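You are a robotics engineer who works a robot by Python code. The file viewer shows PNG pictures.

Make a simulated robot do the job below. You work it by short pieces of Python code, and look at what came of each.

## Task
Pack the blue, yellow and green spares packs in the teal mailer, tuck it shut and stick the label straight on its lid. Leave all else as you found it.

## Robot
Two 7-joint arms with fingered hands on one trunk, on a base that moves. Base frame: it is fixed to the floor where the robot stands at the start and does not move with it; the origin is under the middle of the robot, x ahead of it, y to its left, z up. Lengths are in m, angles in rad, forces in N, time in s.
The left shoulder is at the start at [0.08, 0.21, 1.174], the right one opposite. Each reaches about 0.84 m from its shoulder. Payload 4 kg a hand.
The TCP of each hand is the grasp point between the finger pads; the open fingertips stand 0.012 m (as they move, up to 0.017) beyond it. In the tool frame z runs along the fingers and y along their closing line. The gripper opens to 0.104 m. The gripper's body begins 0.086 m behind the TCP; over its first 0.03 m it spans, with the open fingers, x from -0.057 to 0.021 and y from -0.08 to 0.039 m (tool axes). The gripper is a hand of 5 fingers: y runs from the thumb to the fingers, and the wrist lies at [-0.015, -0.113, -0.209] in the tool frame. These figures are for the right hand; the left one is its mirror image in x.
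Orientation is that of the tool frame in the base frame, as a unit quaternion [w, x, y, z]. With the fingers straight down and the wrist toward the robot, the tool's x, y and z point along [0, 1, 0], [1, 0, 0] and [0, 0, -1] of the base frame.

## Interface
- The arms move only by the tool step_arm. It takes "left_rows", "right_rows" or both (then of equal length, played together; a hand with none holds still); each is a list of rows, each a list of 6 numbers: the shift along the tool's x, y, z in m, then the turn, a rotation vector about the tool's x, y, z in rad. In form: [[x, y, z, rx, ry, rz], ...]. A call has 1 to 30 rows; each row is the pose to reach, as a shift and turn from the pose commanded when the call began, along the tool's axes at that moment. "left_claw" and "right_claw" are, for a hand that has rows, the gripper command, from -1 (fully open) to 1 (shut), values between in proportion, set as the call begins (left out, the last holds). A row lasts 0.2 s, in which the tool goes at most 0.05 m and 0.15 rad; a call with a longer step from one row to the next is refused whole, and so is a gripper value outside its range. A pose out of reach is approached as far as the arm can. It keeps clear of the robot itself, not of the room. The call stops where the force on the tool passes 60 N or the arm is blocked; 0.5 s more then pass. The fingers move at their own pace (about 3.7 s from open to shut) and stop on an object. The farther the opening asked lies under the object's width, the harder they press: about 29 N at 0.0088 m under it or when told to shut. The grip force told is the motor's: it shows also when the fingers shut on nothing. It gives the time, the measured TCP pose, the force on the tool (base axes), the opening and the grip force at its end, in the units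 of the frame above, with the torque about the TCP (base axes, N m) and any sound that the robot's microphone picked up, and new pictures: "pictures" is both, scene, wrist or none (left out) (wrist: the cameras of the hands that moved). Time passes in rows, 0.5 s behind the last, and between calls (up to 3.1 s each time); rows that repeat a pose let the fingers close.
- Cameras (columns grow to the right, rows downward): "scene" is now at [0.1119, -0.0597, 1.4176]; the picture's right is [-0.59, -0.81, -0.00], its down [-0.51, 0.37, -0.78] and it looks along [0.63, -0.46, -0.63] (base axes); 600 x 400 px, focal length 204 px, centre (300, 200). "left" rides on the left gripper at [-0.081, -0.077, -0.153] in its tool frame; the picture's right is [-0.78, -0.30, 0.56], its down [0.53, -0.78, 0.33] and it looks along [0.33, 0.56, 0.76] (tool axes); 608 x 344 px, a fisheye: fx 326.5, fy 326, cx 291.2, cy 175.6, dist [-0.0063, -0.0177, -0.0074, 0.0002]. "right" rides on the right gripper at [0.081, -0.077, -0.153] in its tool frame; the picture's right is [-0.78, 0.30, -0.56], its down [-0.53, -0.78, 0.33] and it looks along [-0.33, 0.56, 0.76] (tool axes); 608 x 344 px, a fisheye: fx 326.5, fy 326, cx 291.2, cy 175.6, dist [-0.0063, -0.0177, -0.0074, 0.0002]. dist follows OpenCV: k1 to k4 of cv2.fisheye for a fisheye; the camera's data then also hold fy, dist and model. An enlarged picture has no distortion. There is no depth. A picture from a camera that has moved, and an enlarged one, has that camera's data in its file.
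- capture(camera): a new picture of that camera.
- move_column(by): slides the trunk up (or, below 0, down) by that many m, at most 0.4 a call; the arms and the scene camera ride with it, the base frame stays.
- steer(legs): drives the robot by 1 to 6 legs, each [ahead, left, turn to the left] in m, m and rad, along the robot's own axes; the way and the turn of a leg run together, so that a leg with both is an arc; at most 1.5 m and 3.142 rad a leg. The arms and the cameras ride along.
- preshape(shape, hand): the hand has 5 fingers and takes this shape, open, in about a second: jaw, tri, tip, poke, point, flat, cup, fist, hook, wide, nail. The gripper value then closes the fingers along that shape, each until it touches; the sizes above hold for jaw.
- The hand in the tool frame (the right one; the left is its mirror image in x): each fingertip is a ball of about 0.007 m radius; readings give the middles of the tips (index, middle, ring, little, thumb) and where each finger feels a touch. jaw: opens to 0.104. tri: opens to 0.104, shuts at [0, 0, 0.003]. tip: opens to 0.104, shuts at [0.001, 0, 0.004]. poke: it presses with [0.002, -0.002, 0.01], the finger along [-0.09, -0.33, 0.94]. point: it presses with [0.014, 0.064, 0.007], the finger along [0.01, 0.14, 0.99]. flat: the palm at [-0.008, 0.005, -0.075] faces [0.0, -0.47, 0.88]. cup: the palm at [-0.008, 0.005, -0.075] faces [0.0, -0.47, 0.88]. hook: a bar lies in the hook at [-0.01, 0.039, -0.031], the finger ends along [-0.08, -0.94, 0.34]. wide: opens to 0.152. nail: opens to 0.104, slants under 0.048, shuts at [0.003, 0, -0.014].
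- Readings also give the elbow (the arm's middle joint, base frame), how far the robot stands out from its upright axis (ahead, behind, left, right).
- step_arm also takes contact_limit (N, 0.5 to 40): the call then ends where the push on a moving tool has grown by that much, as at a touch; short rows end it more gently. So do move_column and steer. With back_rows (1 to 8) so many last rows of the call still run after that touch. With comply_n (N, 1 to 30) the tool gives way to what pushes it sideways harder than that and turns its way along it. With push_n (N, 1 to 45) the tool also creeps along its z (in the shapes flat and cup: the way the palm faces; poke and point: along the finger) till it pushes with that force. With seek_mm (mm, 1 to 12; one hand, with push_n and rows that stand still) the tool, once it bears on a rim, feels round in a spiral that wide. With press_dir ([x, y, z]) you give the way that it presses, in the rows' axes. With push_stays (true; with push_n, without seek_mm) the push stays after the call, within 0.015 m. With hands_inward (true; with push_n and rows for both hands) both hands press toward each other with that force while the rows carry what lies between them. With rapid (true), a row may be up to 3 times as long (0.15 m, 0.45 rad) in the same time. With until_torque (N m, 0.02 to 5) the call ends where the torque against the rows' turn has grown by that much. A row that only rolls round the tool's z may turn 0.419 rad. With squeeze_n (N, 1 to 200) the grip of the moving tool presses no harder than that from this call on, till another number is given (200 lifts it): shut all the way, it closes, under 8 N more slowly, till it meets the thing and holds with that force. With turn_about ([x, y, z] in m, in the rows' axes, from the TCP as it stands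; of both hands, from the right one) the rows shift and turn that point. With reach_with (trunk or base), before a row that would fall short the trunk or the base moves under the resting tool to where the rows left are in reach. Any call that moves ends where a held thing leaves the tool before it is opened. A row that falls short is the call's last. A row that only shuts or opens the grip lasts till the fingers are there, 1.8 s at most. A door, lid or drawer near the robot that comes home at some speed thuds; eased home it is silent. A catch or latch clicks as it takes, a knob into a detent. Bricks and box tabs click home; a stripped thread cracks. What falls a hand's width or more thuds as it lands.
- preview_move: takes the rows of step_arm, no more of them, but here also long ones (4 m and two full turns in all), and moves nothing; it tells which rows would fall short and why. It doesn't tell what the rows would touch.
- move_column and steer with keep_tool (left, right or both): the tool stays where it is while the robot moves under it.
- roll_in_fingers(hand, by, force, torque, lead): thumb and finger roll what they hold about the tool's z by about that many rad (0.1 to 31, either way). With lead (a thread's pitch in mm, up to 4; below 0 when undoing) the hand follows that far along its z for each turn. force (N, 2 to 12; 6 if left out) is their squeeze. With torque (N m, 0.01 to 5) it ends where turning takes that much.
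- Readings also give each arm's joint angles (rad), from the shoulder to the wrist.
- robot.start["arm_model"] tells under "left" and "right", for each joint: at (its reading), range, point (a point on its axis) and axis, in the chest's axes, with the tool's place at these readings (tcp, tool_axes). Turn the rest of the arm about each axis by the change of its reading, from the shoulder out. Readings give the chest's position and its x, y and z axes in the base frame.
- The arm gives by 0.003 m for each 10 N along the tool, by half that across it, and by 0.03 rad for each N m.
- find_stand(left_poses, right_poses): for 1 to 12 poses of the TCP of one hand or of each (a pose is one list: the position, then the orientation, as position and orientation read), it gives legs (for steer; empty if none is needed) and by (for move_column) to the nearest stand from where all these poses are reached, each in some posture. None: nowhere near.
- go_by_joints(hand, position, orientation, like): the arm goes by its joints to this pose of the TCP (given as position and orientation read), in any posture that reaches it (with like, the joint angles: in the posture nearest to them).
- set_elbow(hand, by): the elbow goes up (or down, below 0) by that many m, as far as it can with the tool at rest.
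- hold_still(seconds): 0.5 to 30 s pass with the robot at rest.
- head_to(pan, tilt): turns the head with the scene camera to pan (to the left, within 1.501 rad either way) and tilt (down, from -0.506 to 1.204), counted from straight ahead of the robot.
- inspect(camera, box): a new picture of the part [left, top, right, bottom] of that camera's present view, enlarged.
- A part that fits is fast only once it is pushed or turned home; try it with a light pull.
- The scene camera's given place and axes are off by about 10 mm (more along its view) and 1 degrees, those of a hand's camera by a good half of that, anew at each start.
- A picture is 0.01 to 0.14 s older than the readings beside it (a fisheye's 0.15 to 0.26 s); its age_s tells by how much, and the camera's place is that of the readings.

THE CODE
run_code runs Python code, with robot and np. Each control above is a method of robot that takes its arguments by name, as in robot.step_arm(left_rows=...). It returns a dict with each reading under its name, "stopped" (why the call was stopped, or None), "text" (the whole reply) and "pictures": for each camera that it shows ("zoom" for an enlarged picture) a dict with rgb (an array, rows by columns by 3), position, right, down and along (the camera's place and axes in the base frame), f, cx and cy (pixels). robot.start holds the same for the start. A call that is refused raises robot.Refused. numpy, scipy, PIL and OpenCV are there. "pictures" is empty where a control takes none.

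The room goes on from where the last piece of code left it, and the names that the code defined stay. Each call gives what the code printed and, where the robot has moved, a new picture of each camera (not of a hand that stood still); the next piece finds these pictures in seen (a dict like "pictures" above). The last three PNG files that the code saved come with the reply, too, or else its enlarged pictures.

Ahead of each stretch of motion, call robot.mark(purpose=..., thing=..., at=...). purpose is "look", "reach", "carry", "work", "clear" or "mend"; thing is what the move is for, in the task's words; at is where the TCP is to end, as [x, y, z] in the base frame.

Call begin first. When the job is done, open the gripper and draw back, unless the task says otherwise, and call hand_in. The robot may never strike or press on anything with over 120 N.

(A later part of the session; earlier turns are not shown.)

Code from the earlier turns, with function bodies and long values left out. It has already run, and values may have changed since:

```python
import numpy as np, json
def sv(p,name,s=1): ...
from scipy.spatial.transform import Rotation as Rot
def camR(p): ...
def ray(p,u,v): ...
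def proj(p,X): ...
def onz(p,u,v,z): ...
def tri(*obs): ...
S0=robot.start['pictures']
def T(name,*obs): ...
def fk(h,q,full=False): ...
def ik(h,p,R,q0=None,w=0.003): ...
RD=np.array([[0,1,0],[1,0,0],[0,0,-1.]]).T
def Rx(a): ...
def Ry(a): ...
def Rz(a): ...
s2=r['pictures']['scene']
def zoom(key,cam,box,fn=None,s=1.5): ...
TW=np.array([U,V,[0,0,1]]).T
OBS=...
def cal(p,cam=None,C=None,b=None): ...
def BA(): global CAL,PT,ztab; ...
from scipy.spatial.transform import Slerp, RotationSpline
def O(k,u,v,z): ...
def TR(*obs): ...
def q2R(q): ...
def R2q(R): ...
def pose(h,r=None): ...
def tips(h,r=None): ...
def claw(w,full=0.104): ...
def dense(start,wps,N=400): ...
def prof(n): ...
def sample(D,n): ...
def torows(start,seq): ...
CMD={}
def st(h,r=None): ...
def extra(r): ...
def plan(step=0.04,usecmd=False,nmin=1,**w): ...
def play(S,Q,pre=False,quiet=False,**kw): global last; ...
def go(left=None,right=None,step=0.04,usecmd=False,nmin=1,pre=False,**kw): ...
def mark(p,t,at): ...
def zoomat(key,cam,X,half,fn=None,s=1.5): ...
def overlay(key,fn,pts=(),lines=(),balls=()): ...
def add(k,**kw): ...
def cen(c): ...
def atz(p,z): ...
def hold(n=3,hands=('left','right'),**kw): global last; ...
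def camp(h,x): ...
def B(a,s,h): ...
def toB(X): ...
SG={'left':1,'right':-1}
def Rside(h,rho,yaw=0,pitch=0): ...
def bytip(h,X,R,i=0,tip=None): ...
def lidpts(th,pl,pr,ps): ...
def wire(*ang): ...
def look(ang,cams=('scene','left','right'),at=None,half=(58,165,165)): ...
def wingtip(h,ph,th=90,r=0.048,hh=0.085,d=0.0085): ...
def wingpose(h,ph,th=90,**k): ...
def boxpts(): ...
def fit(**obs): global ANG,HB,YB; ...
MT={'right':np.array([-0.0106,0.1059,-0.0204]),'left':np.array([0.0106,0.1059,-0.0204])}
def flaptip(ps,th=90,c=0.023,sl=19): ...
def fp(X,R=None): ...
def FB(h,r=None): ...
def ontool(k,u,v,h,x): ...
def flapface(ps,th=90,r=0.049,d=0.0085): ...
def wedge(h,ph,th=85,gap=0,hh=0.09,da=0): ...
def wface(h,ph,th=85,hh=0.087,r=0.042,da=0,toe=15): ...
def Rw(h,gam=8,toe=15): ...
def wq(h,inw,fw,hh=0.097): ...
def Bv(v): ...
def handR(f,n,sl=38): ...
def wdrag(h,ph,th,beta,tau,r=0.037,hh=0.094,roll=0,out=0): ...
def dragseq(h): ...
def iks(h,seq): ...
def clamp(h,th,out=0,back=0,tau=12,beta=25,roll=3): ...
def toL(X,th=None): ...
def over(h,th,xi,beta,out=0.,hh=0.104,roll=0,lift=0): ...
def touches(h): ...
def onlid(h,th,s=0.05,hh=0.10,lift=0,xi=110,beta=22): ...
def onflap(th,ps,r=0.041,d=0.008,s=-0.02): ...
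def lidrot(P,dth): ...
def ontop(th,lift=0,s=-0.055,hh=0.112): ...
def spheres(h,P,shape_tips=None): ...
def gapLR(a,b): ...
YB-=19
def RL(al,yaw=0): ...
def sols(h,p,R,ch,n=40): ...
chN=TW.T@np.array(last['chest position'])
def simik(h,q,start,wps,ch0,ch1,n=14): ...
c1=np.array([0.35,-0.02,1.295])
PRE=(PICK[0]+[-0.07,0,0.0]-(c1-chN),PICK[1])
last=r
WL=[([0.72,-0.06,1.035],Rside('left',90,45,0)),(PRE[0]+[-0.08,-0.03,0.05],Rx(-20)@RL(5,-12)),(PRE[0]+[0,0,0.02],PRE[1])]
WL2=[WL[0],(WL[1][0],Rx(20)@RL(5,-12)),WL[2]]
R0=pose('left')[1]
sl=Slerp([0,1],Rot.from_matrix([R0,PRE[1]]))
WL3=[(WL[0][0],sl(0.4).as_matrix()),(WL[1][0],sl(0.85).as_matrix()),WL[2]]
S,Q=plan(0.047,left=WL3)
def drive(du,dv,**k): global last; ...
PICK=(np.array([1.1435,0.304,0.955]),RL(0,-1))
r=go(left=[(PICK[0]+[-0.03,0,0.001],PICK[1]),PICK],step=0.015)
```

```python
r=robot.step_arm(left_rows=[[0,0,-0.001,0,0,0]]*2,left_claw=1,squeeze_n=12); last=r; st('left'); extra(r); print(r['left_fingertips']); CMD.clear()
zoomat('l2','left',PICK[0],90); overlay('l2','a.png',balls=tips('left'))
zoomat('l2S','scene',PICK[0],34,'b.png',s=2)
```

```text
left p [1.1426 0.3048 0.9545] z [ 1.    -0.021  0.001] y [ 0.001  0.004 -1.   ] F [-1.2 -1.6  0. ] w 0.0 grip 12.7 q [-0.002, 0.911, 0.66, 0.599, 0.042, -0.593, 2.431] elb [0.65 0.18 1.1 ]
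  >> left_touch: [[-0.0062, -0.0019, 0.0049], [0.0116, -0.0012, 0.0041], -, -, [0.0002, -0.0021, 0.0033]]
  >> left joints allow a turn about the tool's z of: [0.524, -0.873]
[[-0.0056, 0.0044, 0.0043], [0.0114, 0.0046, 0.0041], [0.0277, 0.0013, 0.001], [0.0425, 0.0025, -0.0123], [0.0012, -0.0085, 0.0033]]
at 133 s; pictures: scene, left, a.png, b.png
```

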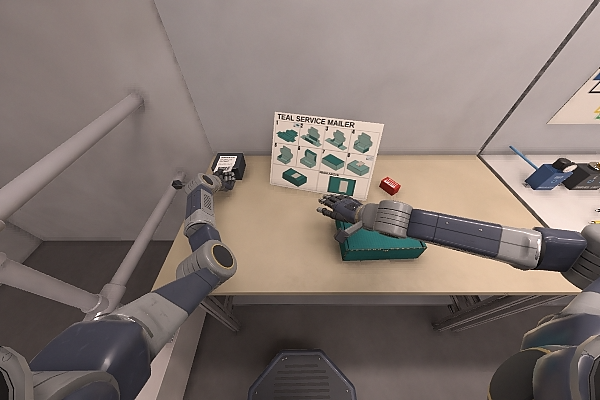

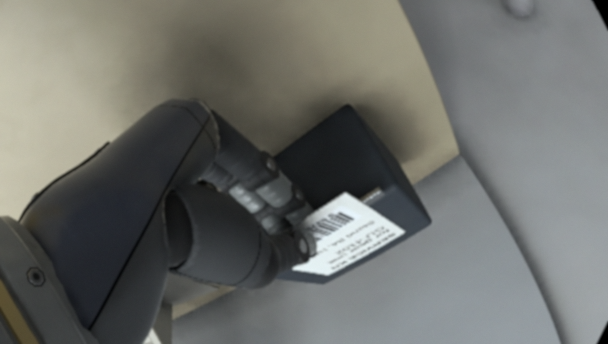

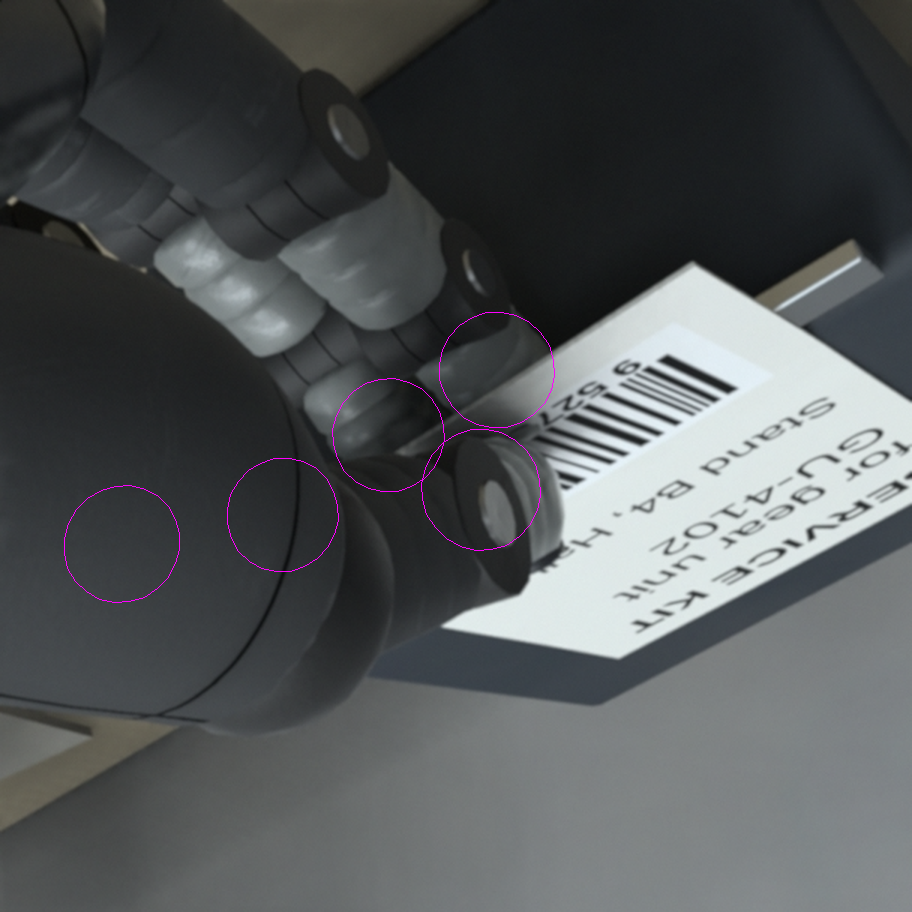

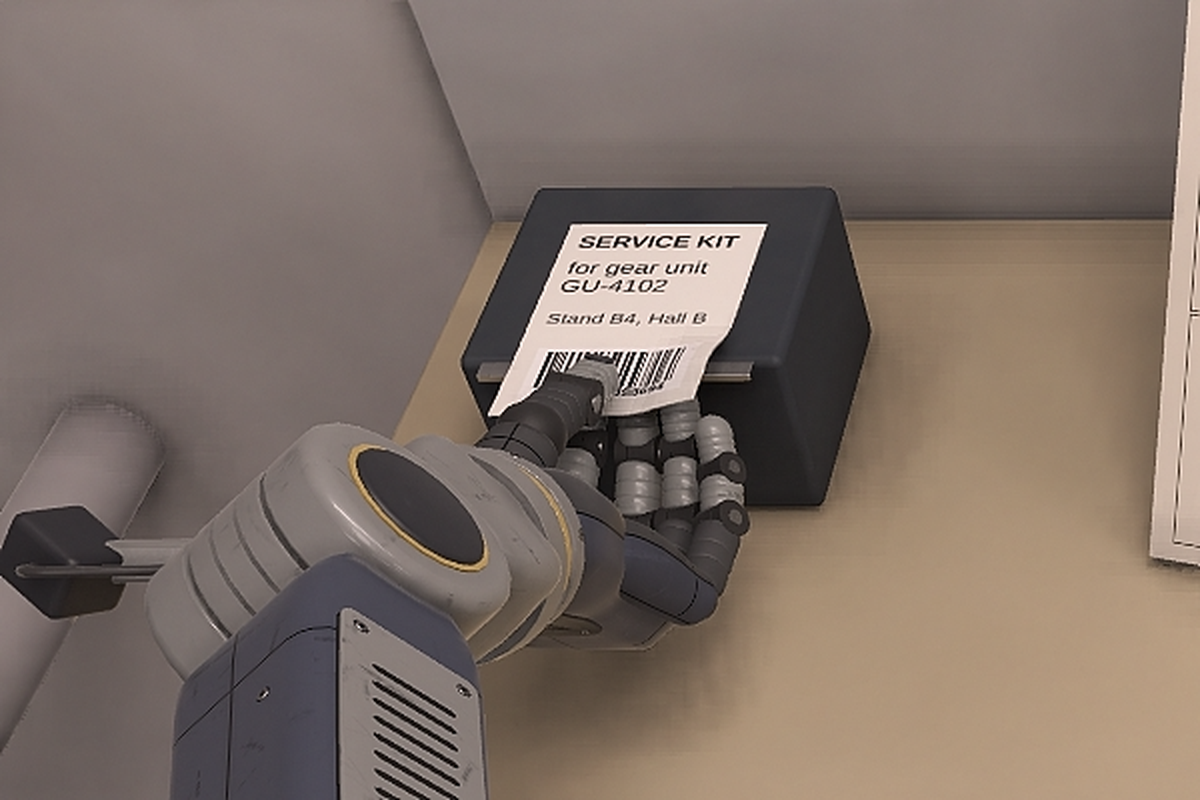

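```python
p0=pose('left')[0]
mark('work','label (peel it off the dispenser)',p0+[0.003,0,0.025])
r=go(left=[(p0+[0.0035,0,0.025],RL(18,-1))],step=0.022,nmin=6,contact_limit=5); print(r['left_fingertips'])
zoomat('l2','left',p0+[0.03,0,0.01],100,'a.png')
zoomat('l2S','scene',PICK[0],34,'b.png',s=2)
```

```text
left p [1.1475 0.305  0.9809] z [ 0.952 -0.016 -0.306] y [-0.306  0.004 -0.952] F [-0.6  0.1  0.8] w 0.0 grip 11.8 q [0.063, 1.148, 0.576, 0.414, -0.3, -0.92, 2.758] elb [0.7  0.2  1.16]
  >> left_touch: [[-0.0048, -0.0006, 0.0045], [0.0112, -0.0008, 0.0026], -, -, [-0.0002, -0.0005, 0.0031]]
  >> left joints allow a turn about the tool's z of: [1.396, -0.698]
[[-0.0041, 0.0032, 0.004], [0.0114, 0.0046, 0.0041], [0.0278, -0.0004, 0.0011], [0.043, 0.0022, -0.0129], [-0.0001, -0.0064, 0.0034]]
at 134 s; pictures: scene, left, a.png, b.png
```

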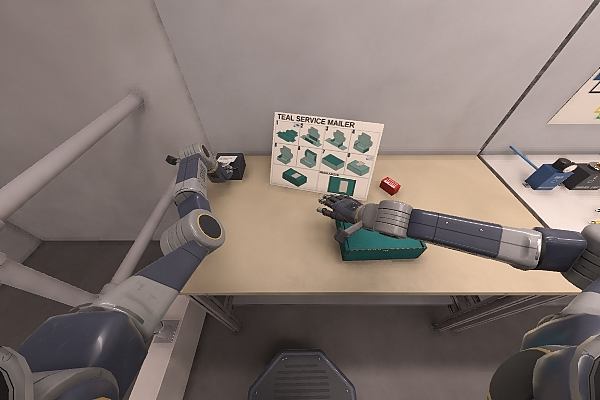

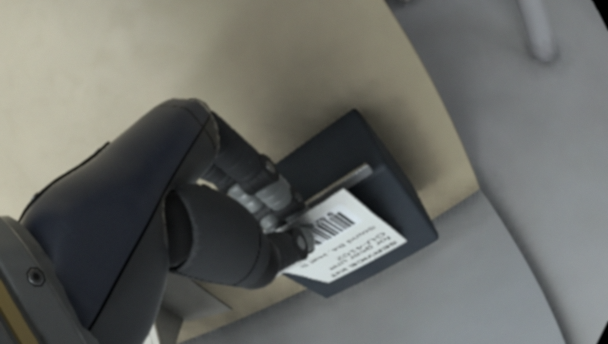

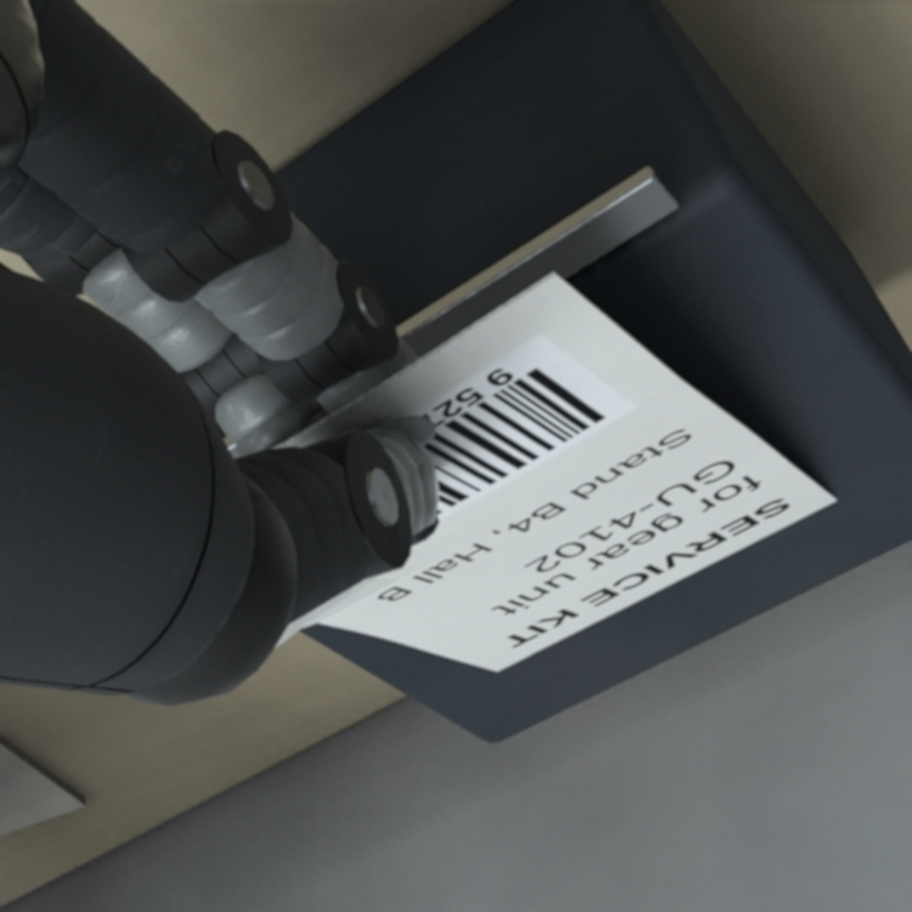

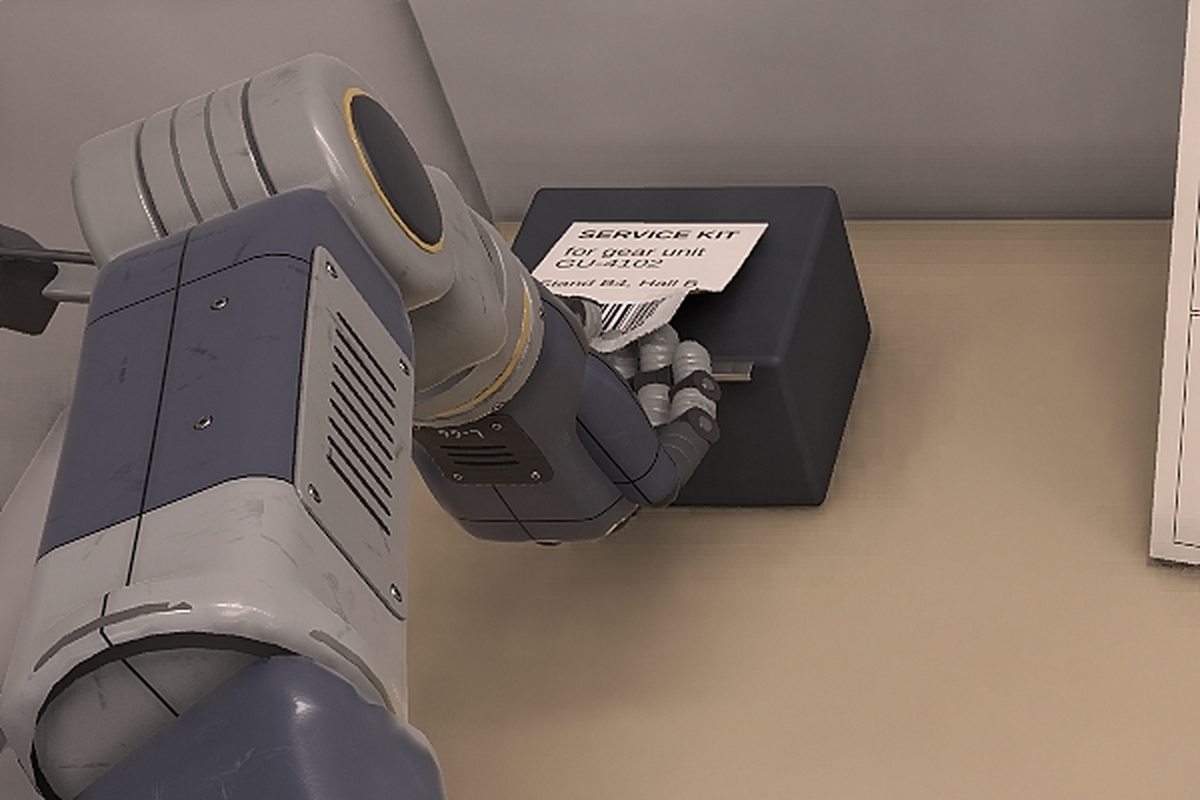

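```python
p0=pose('left')[0]
mark('carry','label',[0.80,-0.30,1.0])
r=go(left=[(p0+[-0.012,0,0.04],RL(14,-1)),([1.04,0.28,1.06],RL(8,0))],step=0.02,contact_limit=None) if False else go(left=[(p0+[-0.012,0,0.04],RL(14,-1)),([1.04,0.28,1.06],RL(8,0))],step=0.02)
print(r['left_fingertips'])
pl,Rl_=pose('left')
zoomat('l2','left',pl+0.03*Rl_[:,2],100,'a.png')
zoomat('l2S','scene',pl+0.03*Rl_[:,2],34,'b.png',s=2)
```

```text
left p [1.0387 0.2785 1.0599] z [ 0.989  0.001 -0.146] y [-0.146 -0.008 -0.989] F [ 0.3 -0.2 -0.6] w 0.0 grip 11.7 q [-0.248, 0.759, 0.668, 1.396, -0.131, -1.288, 2.686] elb [0.61 0.13 1.07]
  >> left_touch: [[-0.0056, -0.0008, 0.003], [0.0123, -0.0016, 0.0026], -, -, [0.0003, -0.0022, 0.0038]]
  >> left joints allow a turn about the tool's z of: [5.585, -2.269]
[[-0.0058, 0.0028, 0.0049], [0.0114, 0.0046, 0.0041], [0.0278, -0.0004, 0.0011], [0.043, 0.0022, -0.0129], [0.0, -0.007, 0.002]]
at 137 s; pictures: scene, left, a.png, b.png
```

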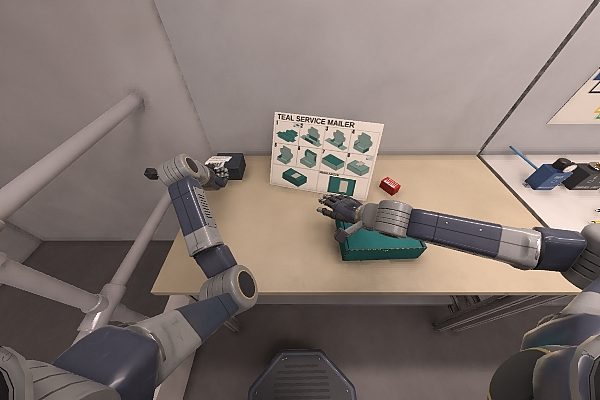

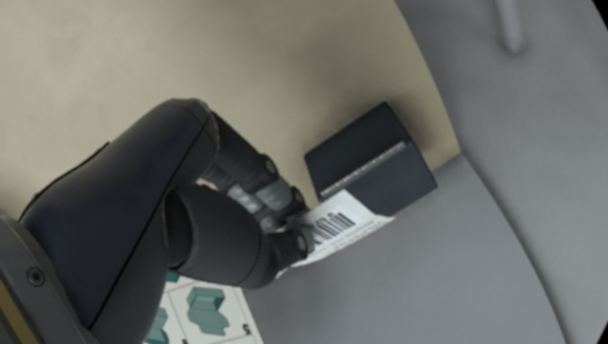

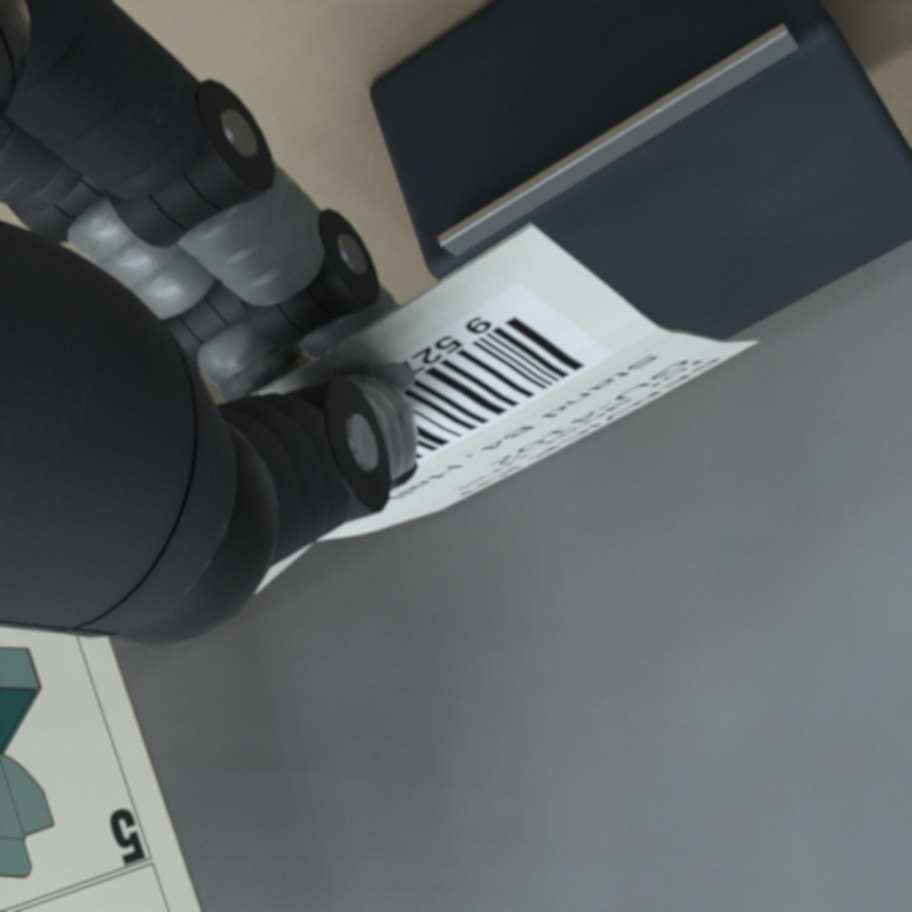

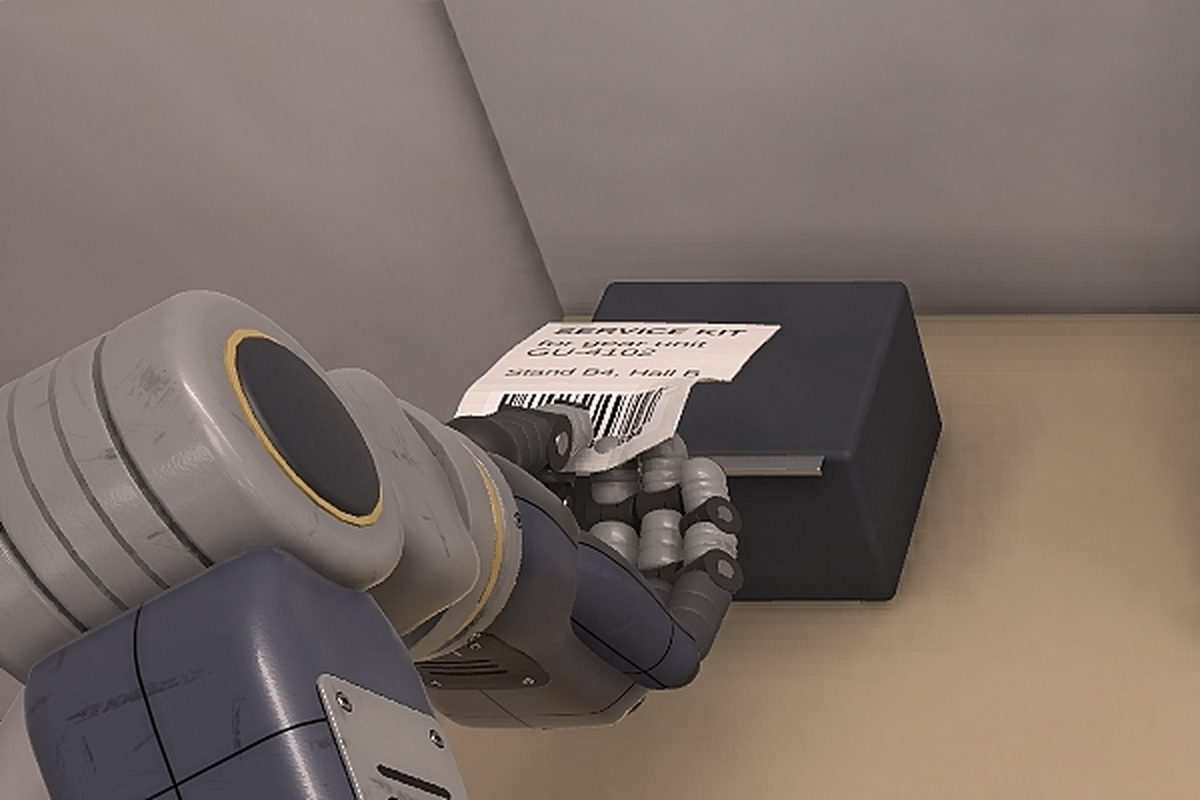

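```python
def intool(X,h='left',r=None): p,R=pose(h,r); return (np.array(X)-p)@R
for a,b in (((757,343),(549,323)),):
    X,e=TR(('l2',*a),('l2S',*b)); print(X,e,intool(X))
mark('carry','label',[0.80,-0.30,1.0])
r=drive(-0.12,-0.41)
Rlay=RL(14,1.1)
WL=[([0.85,-0.24,1.055],RL(11,1)),([0.808,-0.3015,1.035],Rlay)]
S,Q=plan(0.03,left=WL); iks('left',Q['left'][::2]); print([gapLR(P,pose('right')) for P in Q['left']])
Q['left'].append((np.array([0.808,-0.3015,0.985]),RL(25,1)))
r=play(S,Q,pre=True)
pl,Rl_=pose('left')
zoomat('l2','left',pl+0.03*Rl_[:,2],100,'a.png')
zoomat('l2S','scene',B(0.05,0.06,0.04),48,'b.png',s=2)
zoomat('l2R','right',pl,100,'c.png')
```

```text
[1.1337 0.3168 1.0373] [0.0004, 0.0004] [-0.0384  0.0082  0.0974]
left p [ 0.9189 -0.1253  1.0603] z [ 0.99   0.01  -0.142] y [-0.142 -0.005 -0.99 ] F [-0.2  0.3 -0.7] w 0.0 grip 11.9 q [-0.248, 0.757, 0.667, 1.393, -0.133, -1.283, 2.686] elb [ 0.49 -0.28  1.06]
right p [ 0.7219 -0.5463  0.9813] z [ 0.101  0.033 -0.994] y [0.888 0.448 0.105] F [-0.7 -0.8  0.8] w 0.0961 grip 0.1 q [0.927, 1.36, -1.89, 1.916, 0.658, -0.794, 0.904] elb [ 0.48 -0.88  1.24]
  >> left_touch: [[-0.0061, -0.0021, 0.0039], [0.0111, -0.0005, 0.0027], -, -, [-0.0007, -0.0027, 0.0029]]
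[ 0.2361 -0.4312  1.2956]
left [-0.51  0.95  1.13  1.43 -0.37 -1.22  2.44] 0.0001 elb [ 0.51 -0.35  1.11] wr [ 0.72 -0.15  1.2 ] cam [ 0.77 -0.06  1.16]
left [-0.76  1.12  1.44  1.56 -0.58 -1.14  2.31] 0.0001 elb [ 0.5  -0.42  1.16] wr [ 0.7  -0.2   1.21] cam [ 0.75 -0.1   1.16]
left [-0.97  1.26  1.62  1.67 -0.72 -1.02  2.27] 0.0001 elb [ 0.46 -0.46  1.21] wr [ 0.67 -0.25  1.21] cam [ 0.72 -0.15  1.16]
left [-1.14  1.37  1.75  1.74 -0.83 -0.9   2.3 ] 0.0001 elb [ 0.42 -0.49  1.24] wr [ 0.65 -0.3   1.2 ] cam [ 0.69 -0.2   1.15]
left [-1.21  1.42  1.82  1.76 -0.88 -0.82  2.32] 0.0001 elb [ 0.4  -0.5   1.26] wr [ 0.63 -0.32  1.2 ] cam [ 0.68 -0.22  1.15]
[0.295, 0.273, 0.246, 0.219, 0.194, 0.168, 0.144, 0.125, 0.118]
10 rows; every row is in reach
left fingertips at the last pose, as now bent (base frame): [[0.632, -0.589, 0.98], [0.625, -0.604, 0.978], [0.618, -0.62, 0.984], [0.601, -0.629, 0.988], [0.632, -0.595, 0.99]]
at 140 s; pictures: scene, right, left, a.png, b.png, c.png
```

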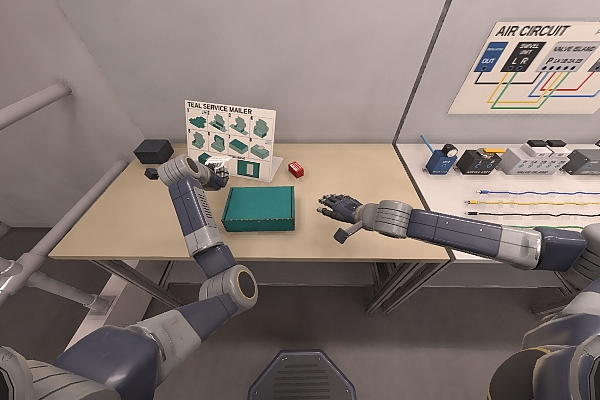

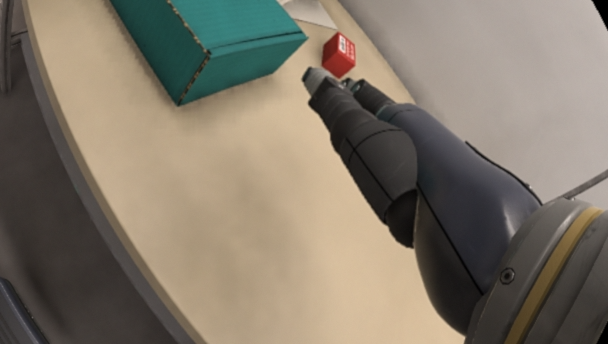

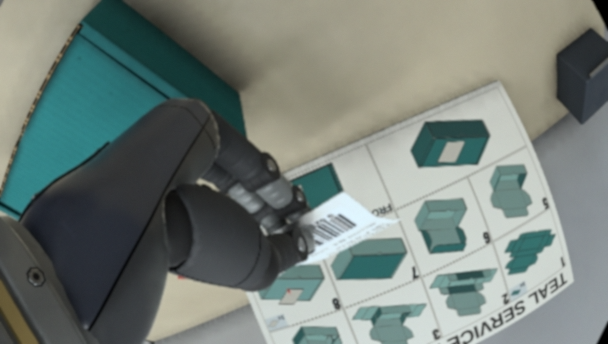

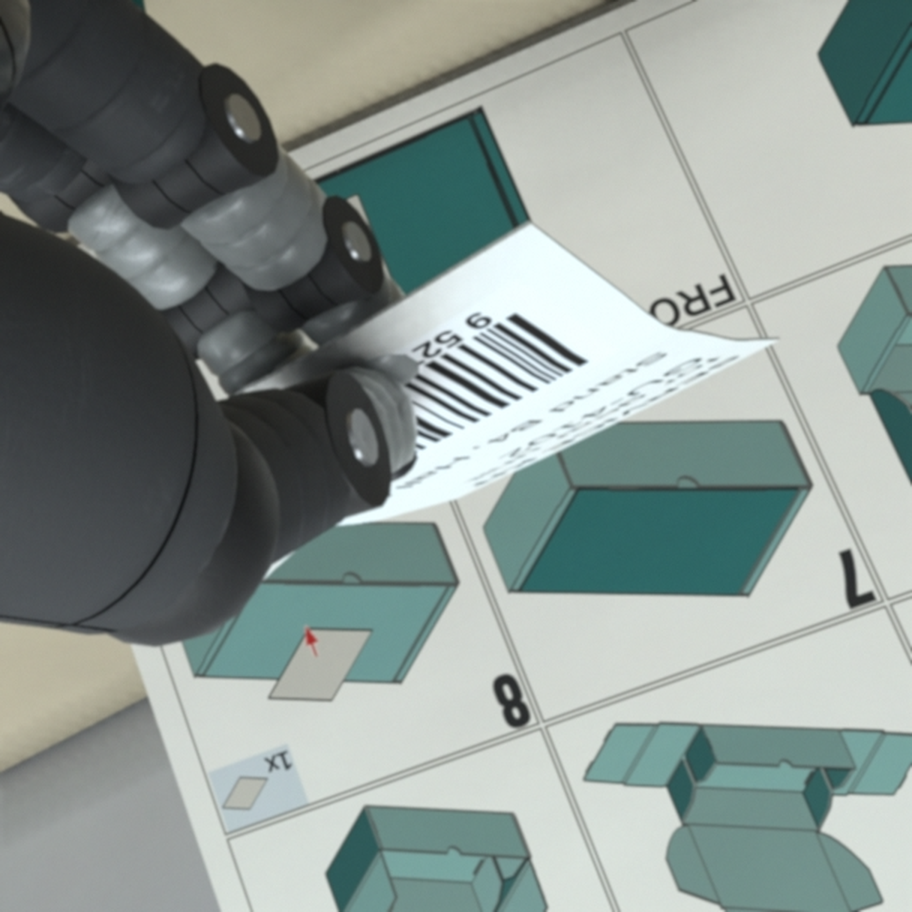

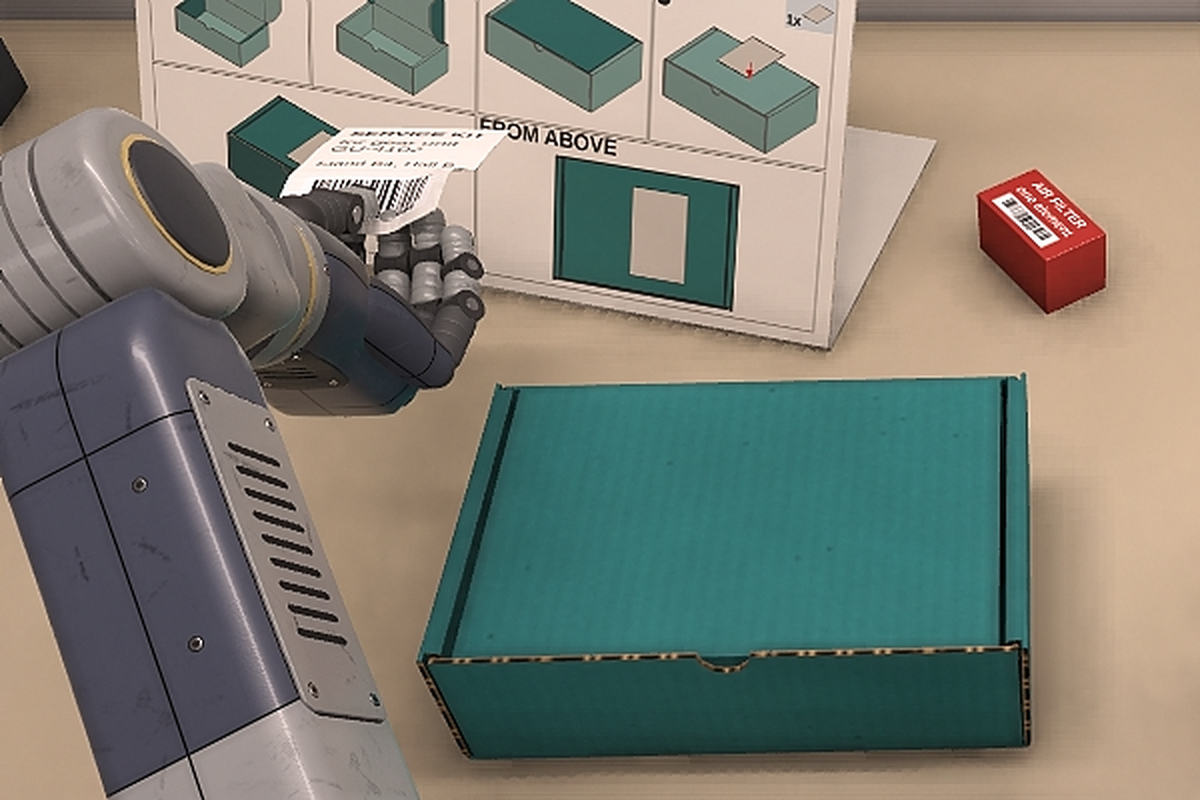

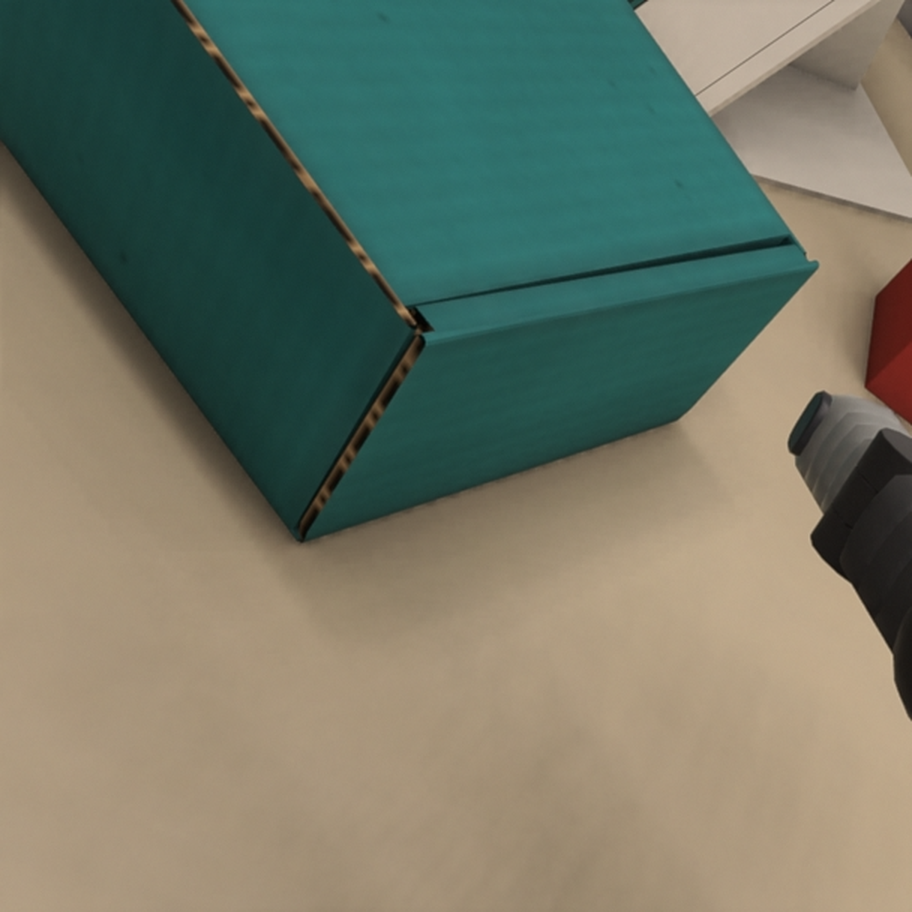

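```python
fit(l2S=dict(FLt=(418,662),FLb=(466,759),FRb=(1031,746),FRt=(1030,648),BLt=(497,385),BRt=(1027,374)),l2R=dict(FRt=(426,339),FRb=(302,543),BRt=(818,263),BRb=(679,420)))
def RLb(al,yaw=0): return RL(al,YB+yaw)
Rpz=Rz(YB+82)@Rx(18)@Ry(-3)@RD
def press(a,s,h): return bytip('right',B(a,s,h),Rpz,tip=MT['right'])
HOV=(B(0.107,-0.019,0.069),RLb(25))
WL=[([0.86,-0.23,1.05],RLb(17)),HOV]; WR=[press(0.04,-0.11,0.05)]
S,Q=plan(0.03,left=WL,right=WR); print([gapLR(a,b) for a,b in zip(Q['left'],Q['right'])])
E={'left':(B(0.117,-0.019,0.023),RLb(35)),'right':press(0.045,-0.02,0.006)}; print(gapLR(E['left'],E['right']), toB(E['right'][0]+np.array(last['right_fingertips'])@Rpz.T), toB(camp('right',E['right'])))
r=play(S,{h:Q[h]+[E[h]] for h in SG},pre=True); iks('right',[E['right']])
```

```text
l2S FLt 0.5; l2S FLb 0.6; l2S FRb 0.8; l2S FRt 1.7; l2S BLt 0.3; l2S BRt 1.3; l2R FRt 1.9; l2R FRb 1.0; l2R BRt 2.1; l2R BRb 0.7; 
HB [ 0.9295 -0.2787  0.9535] yaw 1.35 ANG [-1.5 88.  88.  90. ]
[0.296, 0.278, 0.254, 0.23, 0.208, 0.187, 0.167, 0.144, 0.122, 0.103, 0.086, 0.073, 0.067, 0.065]
0.02 [[ 0.0664 -0.0273  0.0171]
 [ 0.0454 -0.0197  0.0044]
 [ 0.0243 -0.0316  0.0016]
 [ 0.0036 -0.0583  0.0055]
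 [ 0.0921 -0.0635  0.0445]] [ 0.1201 -0.2009  0.1511]
15 rows; right hand would fall short: row 13, 14, 15 (row 13: joint 4 at its end (1 is at the shoulder); short by 0.006 m and 0.035 rad; no clear posture reaches the last pose from here; it does with the base 0.1 m ahead and 0.0 to the left; it does with the tool turned by [0.122, -0.489, -0.14] rad about the base axes; with reach_with the robot looks for a place from which the rows are in reach)
left fingertips at the last pose, as now bent (base frame): [[0.636, -0.589, 0.971], [0.629, -0.605, 0.97], [0.623, -0.621, 0.976], [0.607, -0.63, 0.981], [0.638, -0.596, 0.981]]
right fingertips at the last pose, as now bent (base frame): [[0.676, -0.619, 0.971], [0.698, -0.62, 0.959], [0.714, -0.638, 0.956], [0.723, -0.671, 0.96], [0.638, -0.644, 0.999]]
right [-0.15  1.29 -0.81  0.03  1.57 -1.36 -1.33] 0.0261 elb [ 0.6  -0.61  1.2 ] wr [ 0.89 -0.54  1.13] cam [ 0.81 -0.48  1.1 ]
at 140 s; pictures: scene
```

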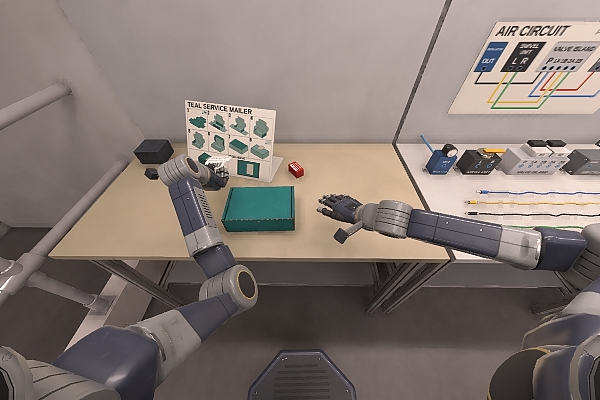

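```python
for yw,ro,pt in ((65,12,3),(60,15,3),(55,20,3),(55,15,10),(50,25,5)):
    Rpz=Rz(YB+yw)@Rx(ro)@Ry(-pt)@RD; E['right']=press(0.037,-0.025,0.006)
    print(yw,ro,pt,gapLR(E['left'],E['right']),gapLR(HOV,press(0.04,-0.11,0.05)),toB(E['right'][0]+np.array(last['right_fingertips'])@Rpz.T).round(3).tolist()); iks('right',[E['right']])
```

```text
65 12 3 0.009 0.059 [[0.061, -0.025, 0.015], [0.037, -0.025, 0.004], [0.02, -0.042, 0.004], [0.009, -0.074, 0.01], [0.098, -0.051, 0.04]]
right [ 0.1   1.11 -1.1   0.63  1.58 -1.07 -0.82] 0.0004 elb [ 0.58 -0.68  1.15] wr [ 0.84 -0.53  1.13] cam [ 0.76 -0.45  1.1 ]
60 15 3 0.01 0.057 [[0.06, -0.024, 0.016], [0.037, -0.025, 0.004], [0.022, -0.044, 0.003], [0.013, -0.076, 0.008], [0.099, -0.047, 0.042]]
right [ 0.14  1.09 -1.13  0.72  1.57 -1.03 -0.67] 0.0003 elb [ 0.57 -0.69  1.15] wr [ 0.83 -0.53  1.13] cam [ 0.75 -0.44  1.1 ]
55 20 3 0.014 0.055 [[0.059, -0.022, 0.018], [0.037, -0.024, 0.004], [0.024, -0.045, 0.001], [0.018, -0.078, 0.004], [0.098, -0.043, 0.046]]
right [ 0.17  1.06 -1.14  0.76  1.58 -1.01 -0.55] 0.0003 elb [ 0.57 -0.7   1.14] wr [ 0.82 -0.53  1.12] cam [ 0.75 -0.44  1.11]
55 15 10 0.003 0.051 [[0.06, -0.022, 0.015], [0.037, -0.024, 0.004], [0.024, -0.045, 0.002], [0.019, -0.078, 0.004], [0.103, -0.042, 0.036]]
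right [ 0.25  0.98 -1.2   0.9   1.54 -0.83 -0.57] 0.0003 elb [ 0.55 -0.71  1.12] wr [ 0.79 -0.54  1.1 ] cam [ 0.73 -0.44  1.08]
50 25 5 0.016 0.053 [[0.058, -0.021, 0.019], [0.037, -0.024, 0.004], [0.026, -0.045, -0.001], [0.023, -0.079, -0.001], [0.097, -0.04, 0.048]]
right [ 0.21  1.01 -1.14  0.83  1.59 -0.94 -0.45] 0.0003 elb [ 0.56 -0.7   1.13] wr [ 0.8  -0.54  1.11] cam [ 0.75 -0.43  1.1 ]
at 140 s; pictures: none, as the robot has not moved
```

```python
Rpz=Rz(YB+60)@Rx(12)@Ry(4)@RD; E['right']=press(0.034,-0.035,0.006)
WR=[press(0.045,-0.11,0.045)]
S,Q=plan(0.03,left=WL,right=WR); print([gapLR(a,b) for a,b in zip(Q['left'],Q['right'])],gapLR(E['left'],E['right']))
r=play(S,{h:Q[h]+[E[h]] for h in SG},pre=True)
if 'every row is in reach' in r['text']:
    mark('carry','label',HOV[0])
    r=play(S,Q)
    tgt_=[B(0.022,0.018,-0.001),B(0.022,-0.058,-0.001),B(0.1355,-0.058,-0.003),B(0.1355,0.018,-0.003),B(0.022,0.018,-0.001)]
    def lab():
        zoomat('mS','scene',B(0.07,-0.02,0.02),36,s=2); overlay('mS','a.png',lines=[tgt_])
        zoomat('mL','left',B(0.06,0.0,0.02),100); overlay('mL','b.png',lines=[tgt_])
        zoomat('mR','right',B(0.07,-0.02,0.02),100); overlay('mR','c.png',lines=[tgt_])
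    lab()
```

```text
[0.292, 0.264, 0.23, 0.197, 0.166, 0.132, 0.1, 0.073, 0.059, 0.053] 0.016
11 rows; every row is in reach
left fingertips at the last pose, as now bent (base frame): [[0.636, -0.589, 0.971], [0.629, -0.605, 0.97], [0.623, -0.621, 0.976], [0.607, -0.63, 0.981], [0.638, -0.596, 0.981]]
right fingertips at the last pose, as now bent (base frame): [[0.682, -0.627, 0.97], [0.703, -0.638, 0.959], [0.711, -0.661, 0.96], [0.709, -0.693, 0.969], [0.639, -0.633, 1.0]]
left p [ 0.8225 -0.3005  1.0228] z [ 0.904  0.021 -0.426] y [-0.426 -0.011 -0.905] F [-0.7  1.3 -0.4] w 0.0 grip 11.6 q [-0.922, 0.792, 0.972, 1.592, -0.607, -1.52, 2.955] elb [ 0.42 -0.39  1.07]
right p [ 0.8237 -0.4766  0.9893] z [-0.211  0.041 -0.977] y [ 0.462  0.885 -0.063] F [ 0.9 -0.3  0.5] w 0.0961 grip 0.0 q [0.38, 1.396, -1.634, 0.908, 1.983, -1.03, -0.644] elb [ 0.58 -0.76  1.24]
  >> left_touch: [[-0.0059, -0.0017, 0.0022], [0.0114, -0.0013, 0.0031], -, -, [0.0006, -0.002, 0.0029]]
  >> left joints allow a turn about the tool's z of: [3.142, -2.269]
  >> right joints allow a turn about the tool's z of: [2.443, -0.524]
at 142 s; pictures: scene, right, left, a.png, b.png, c.png
```

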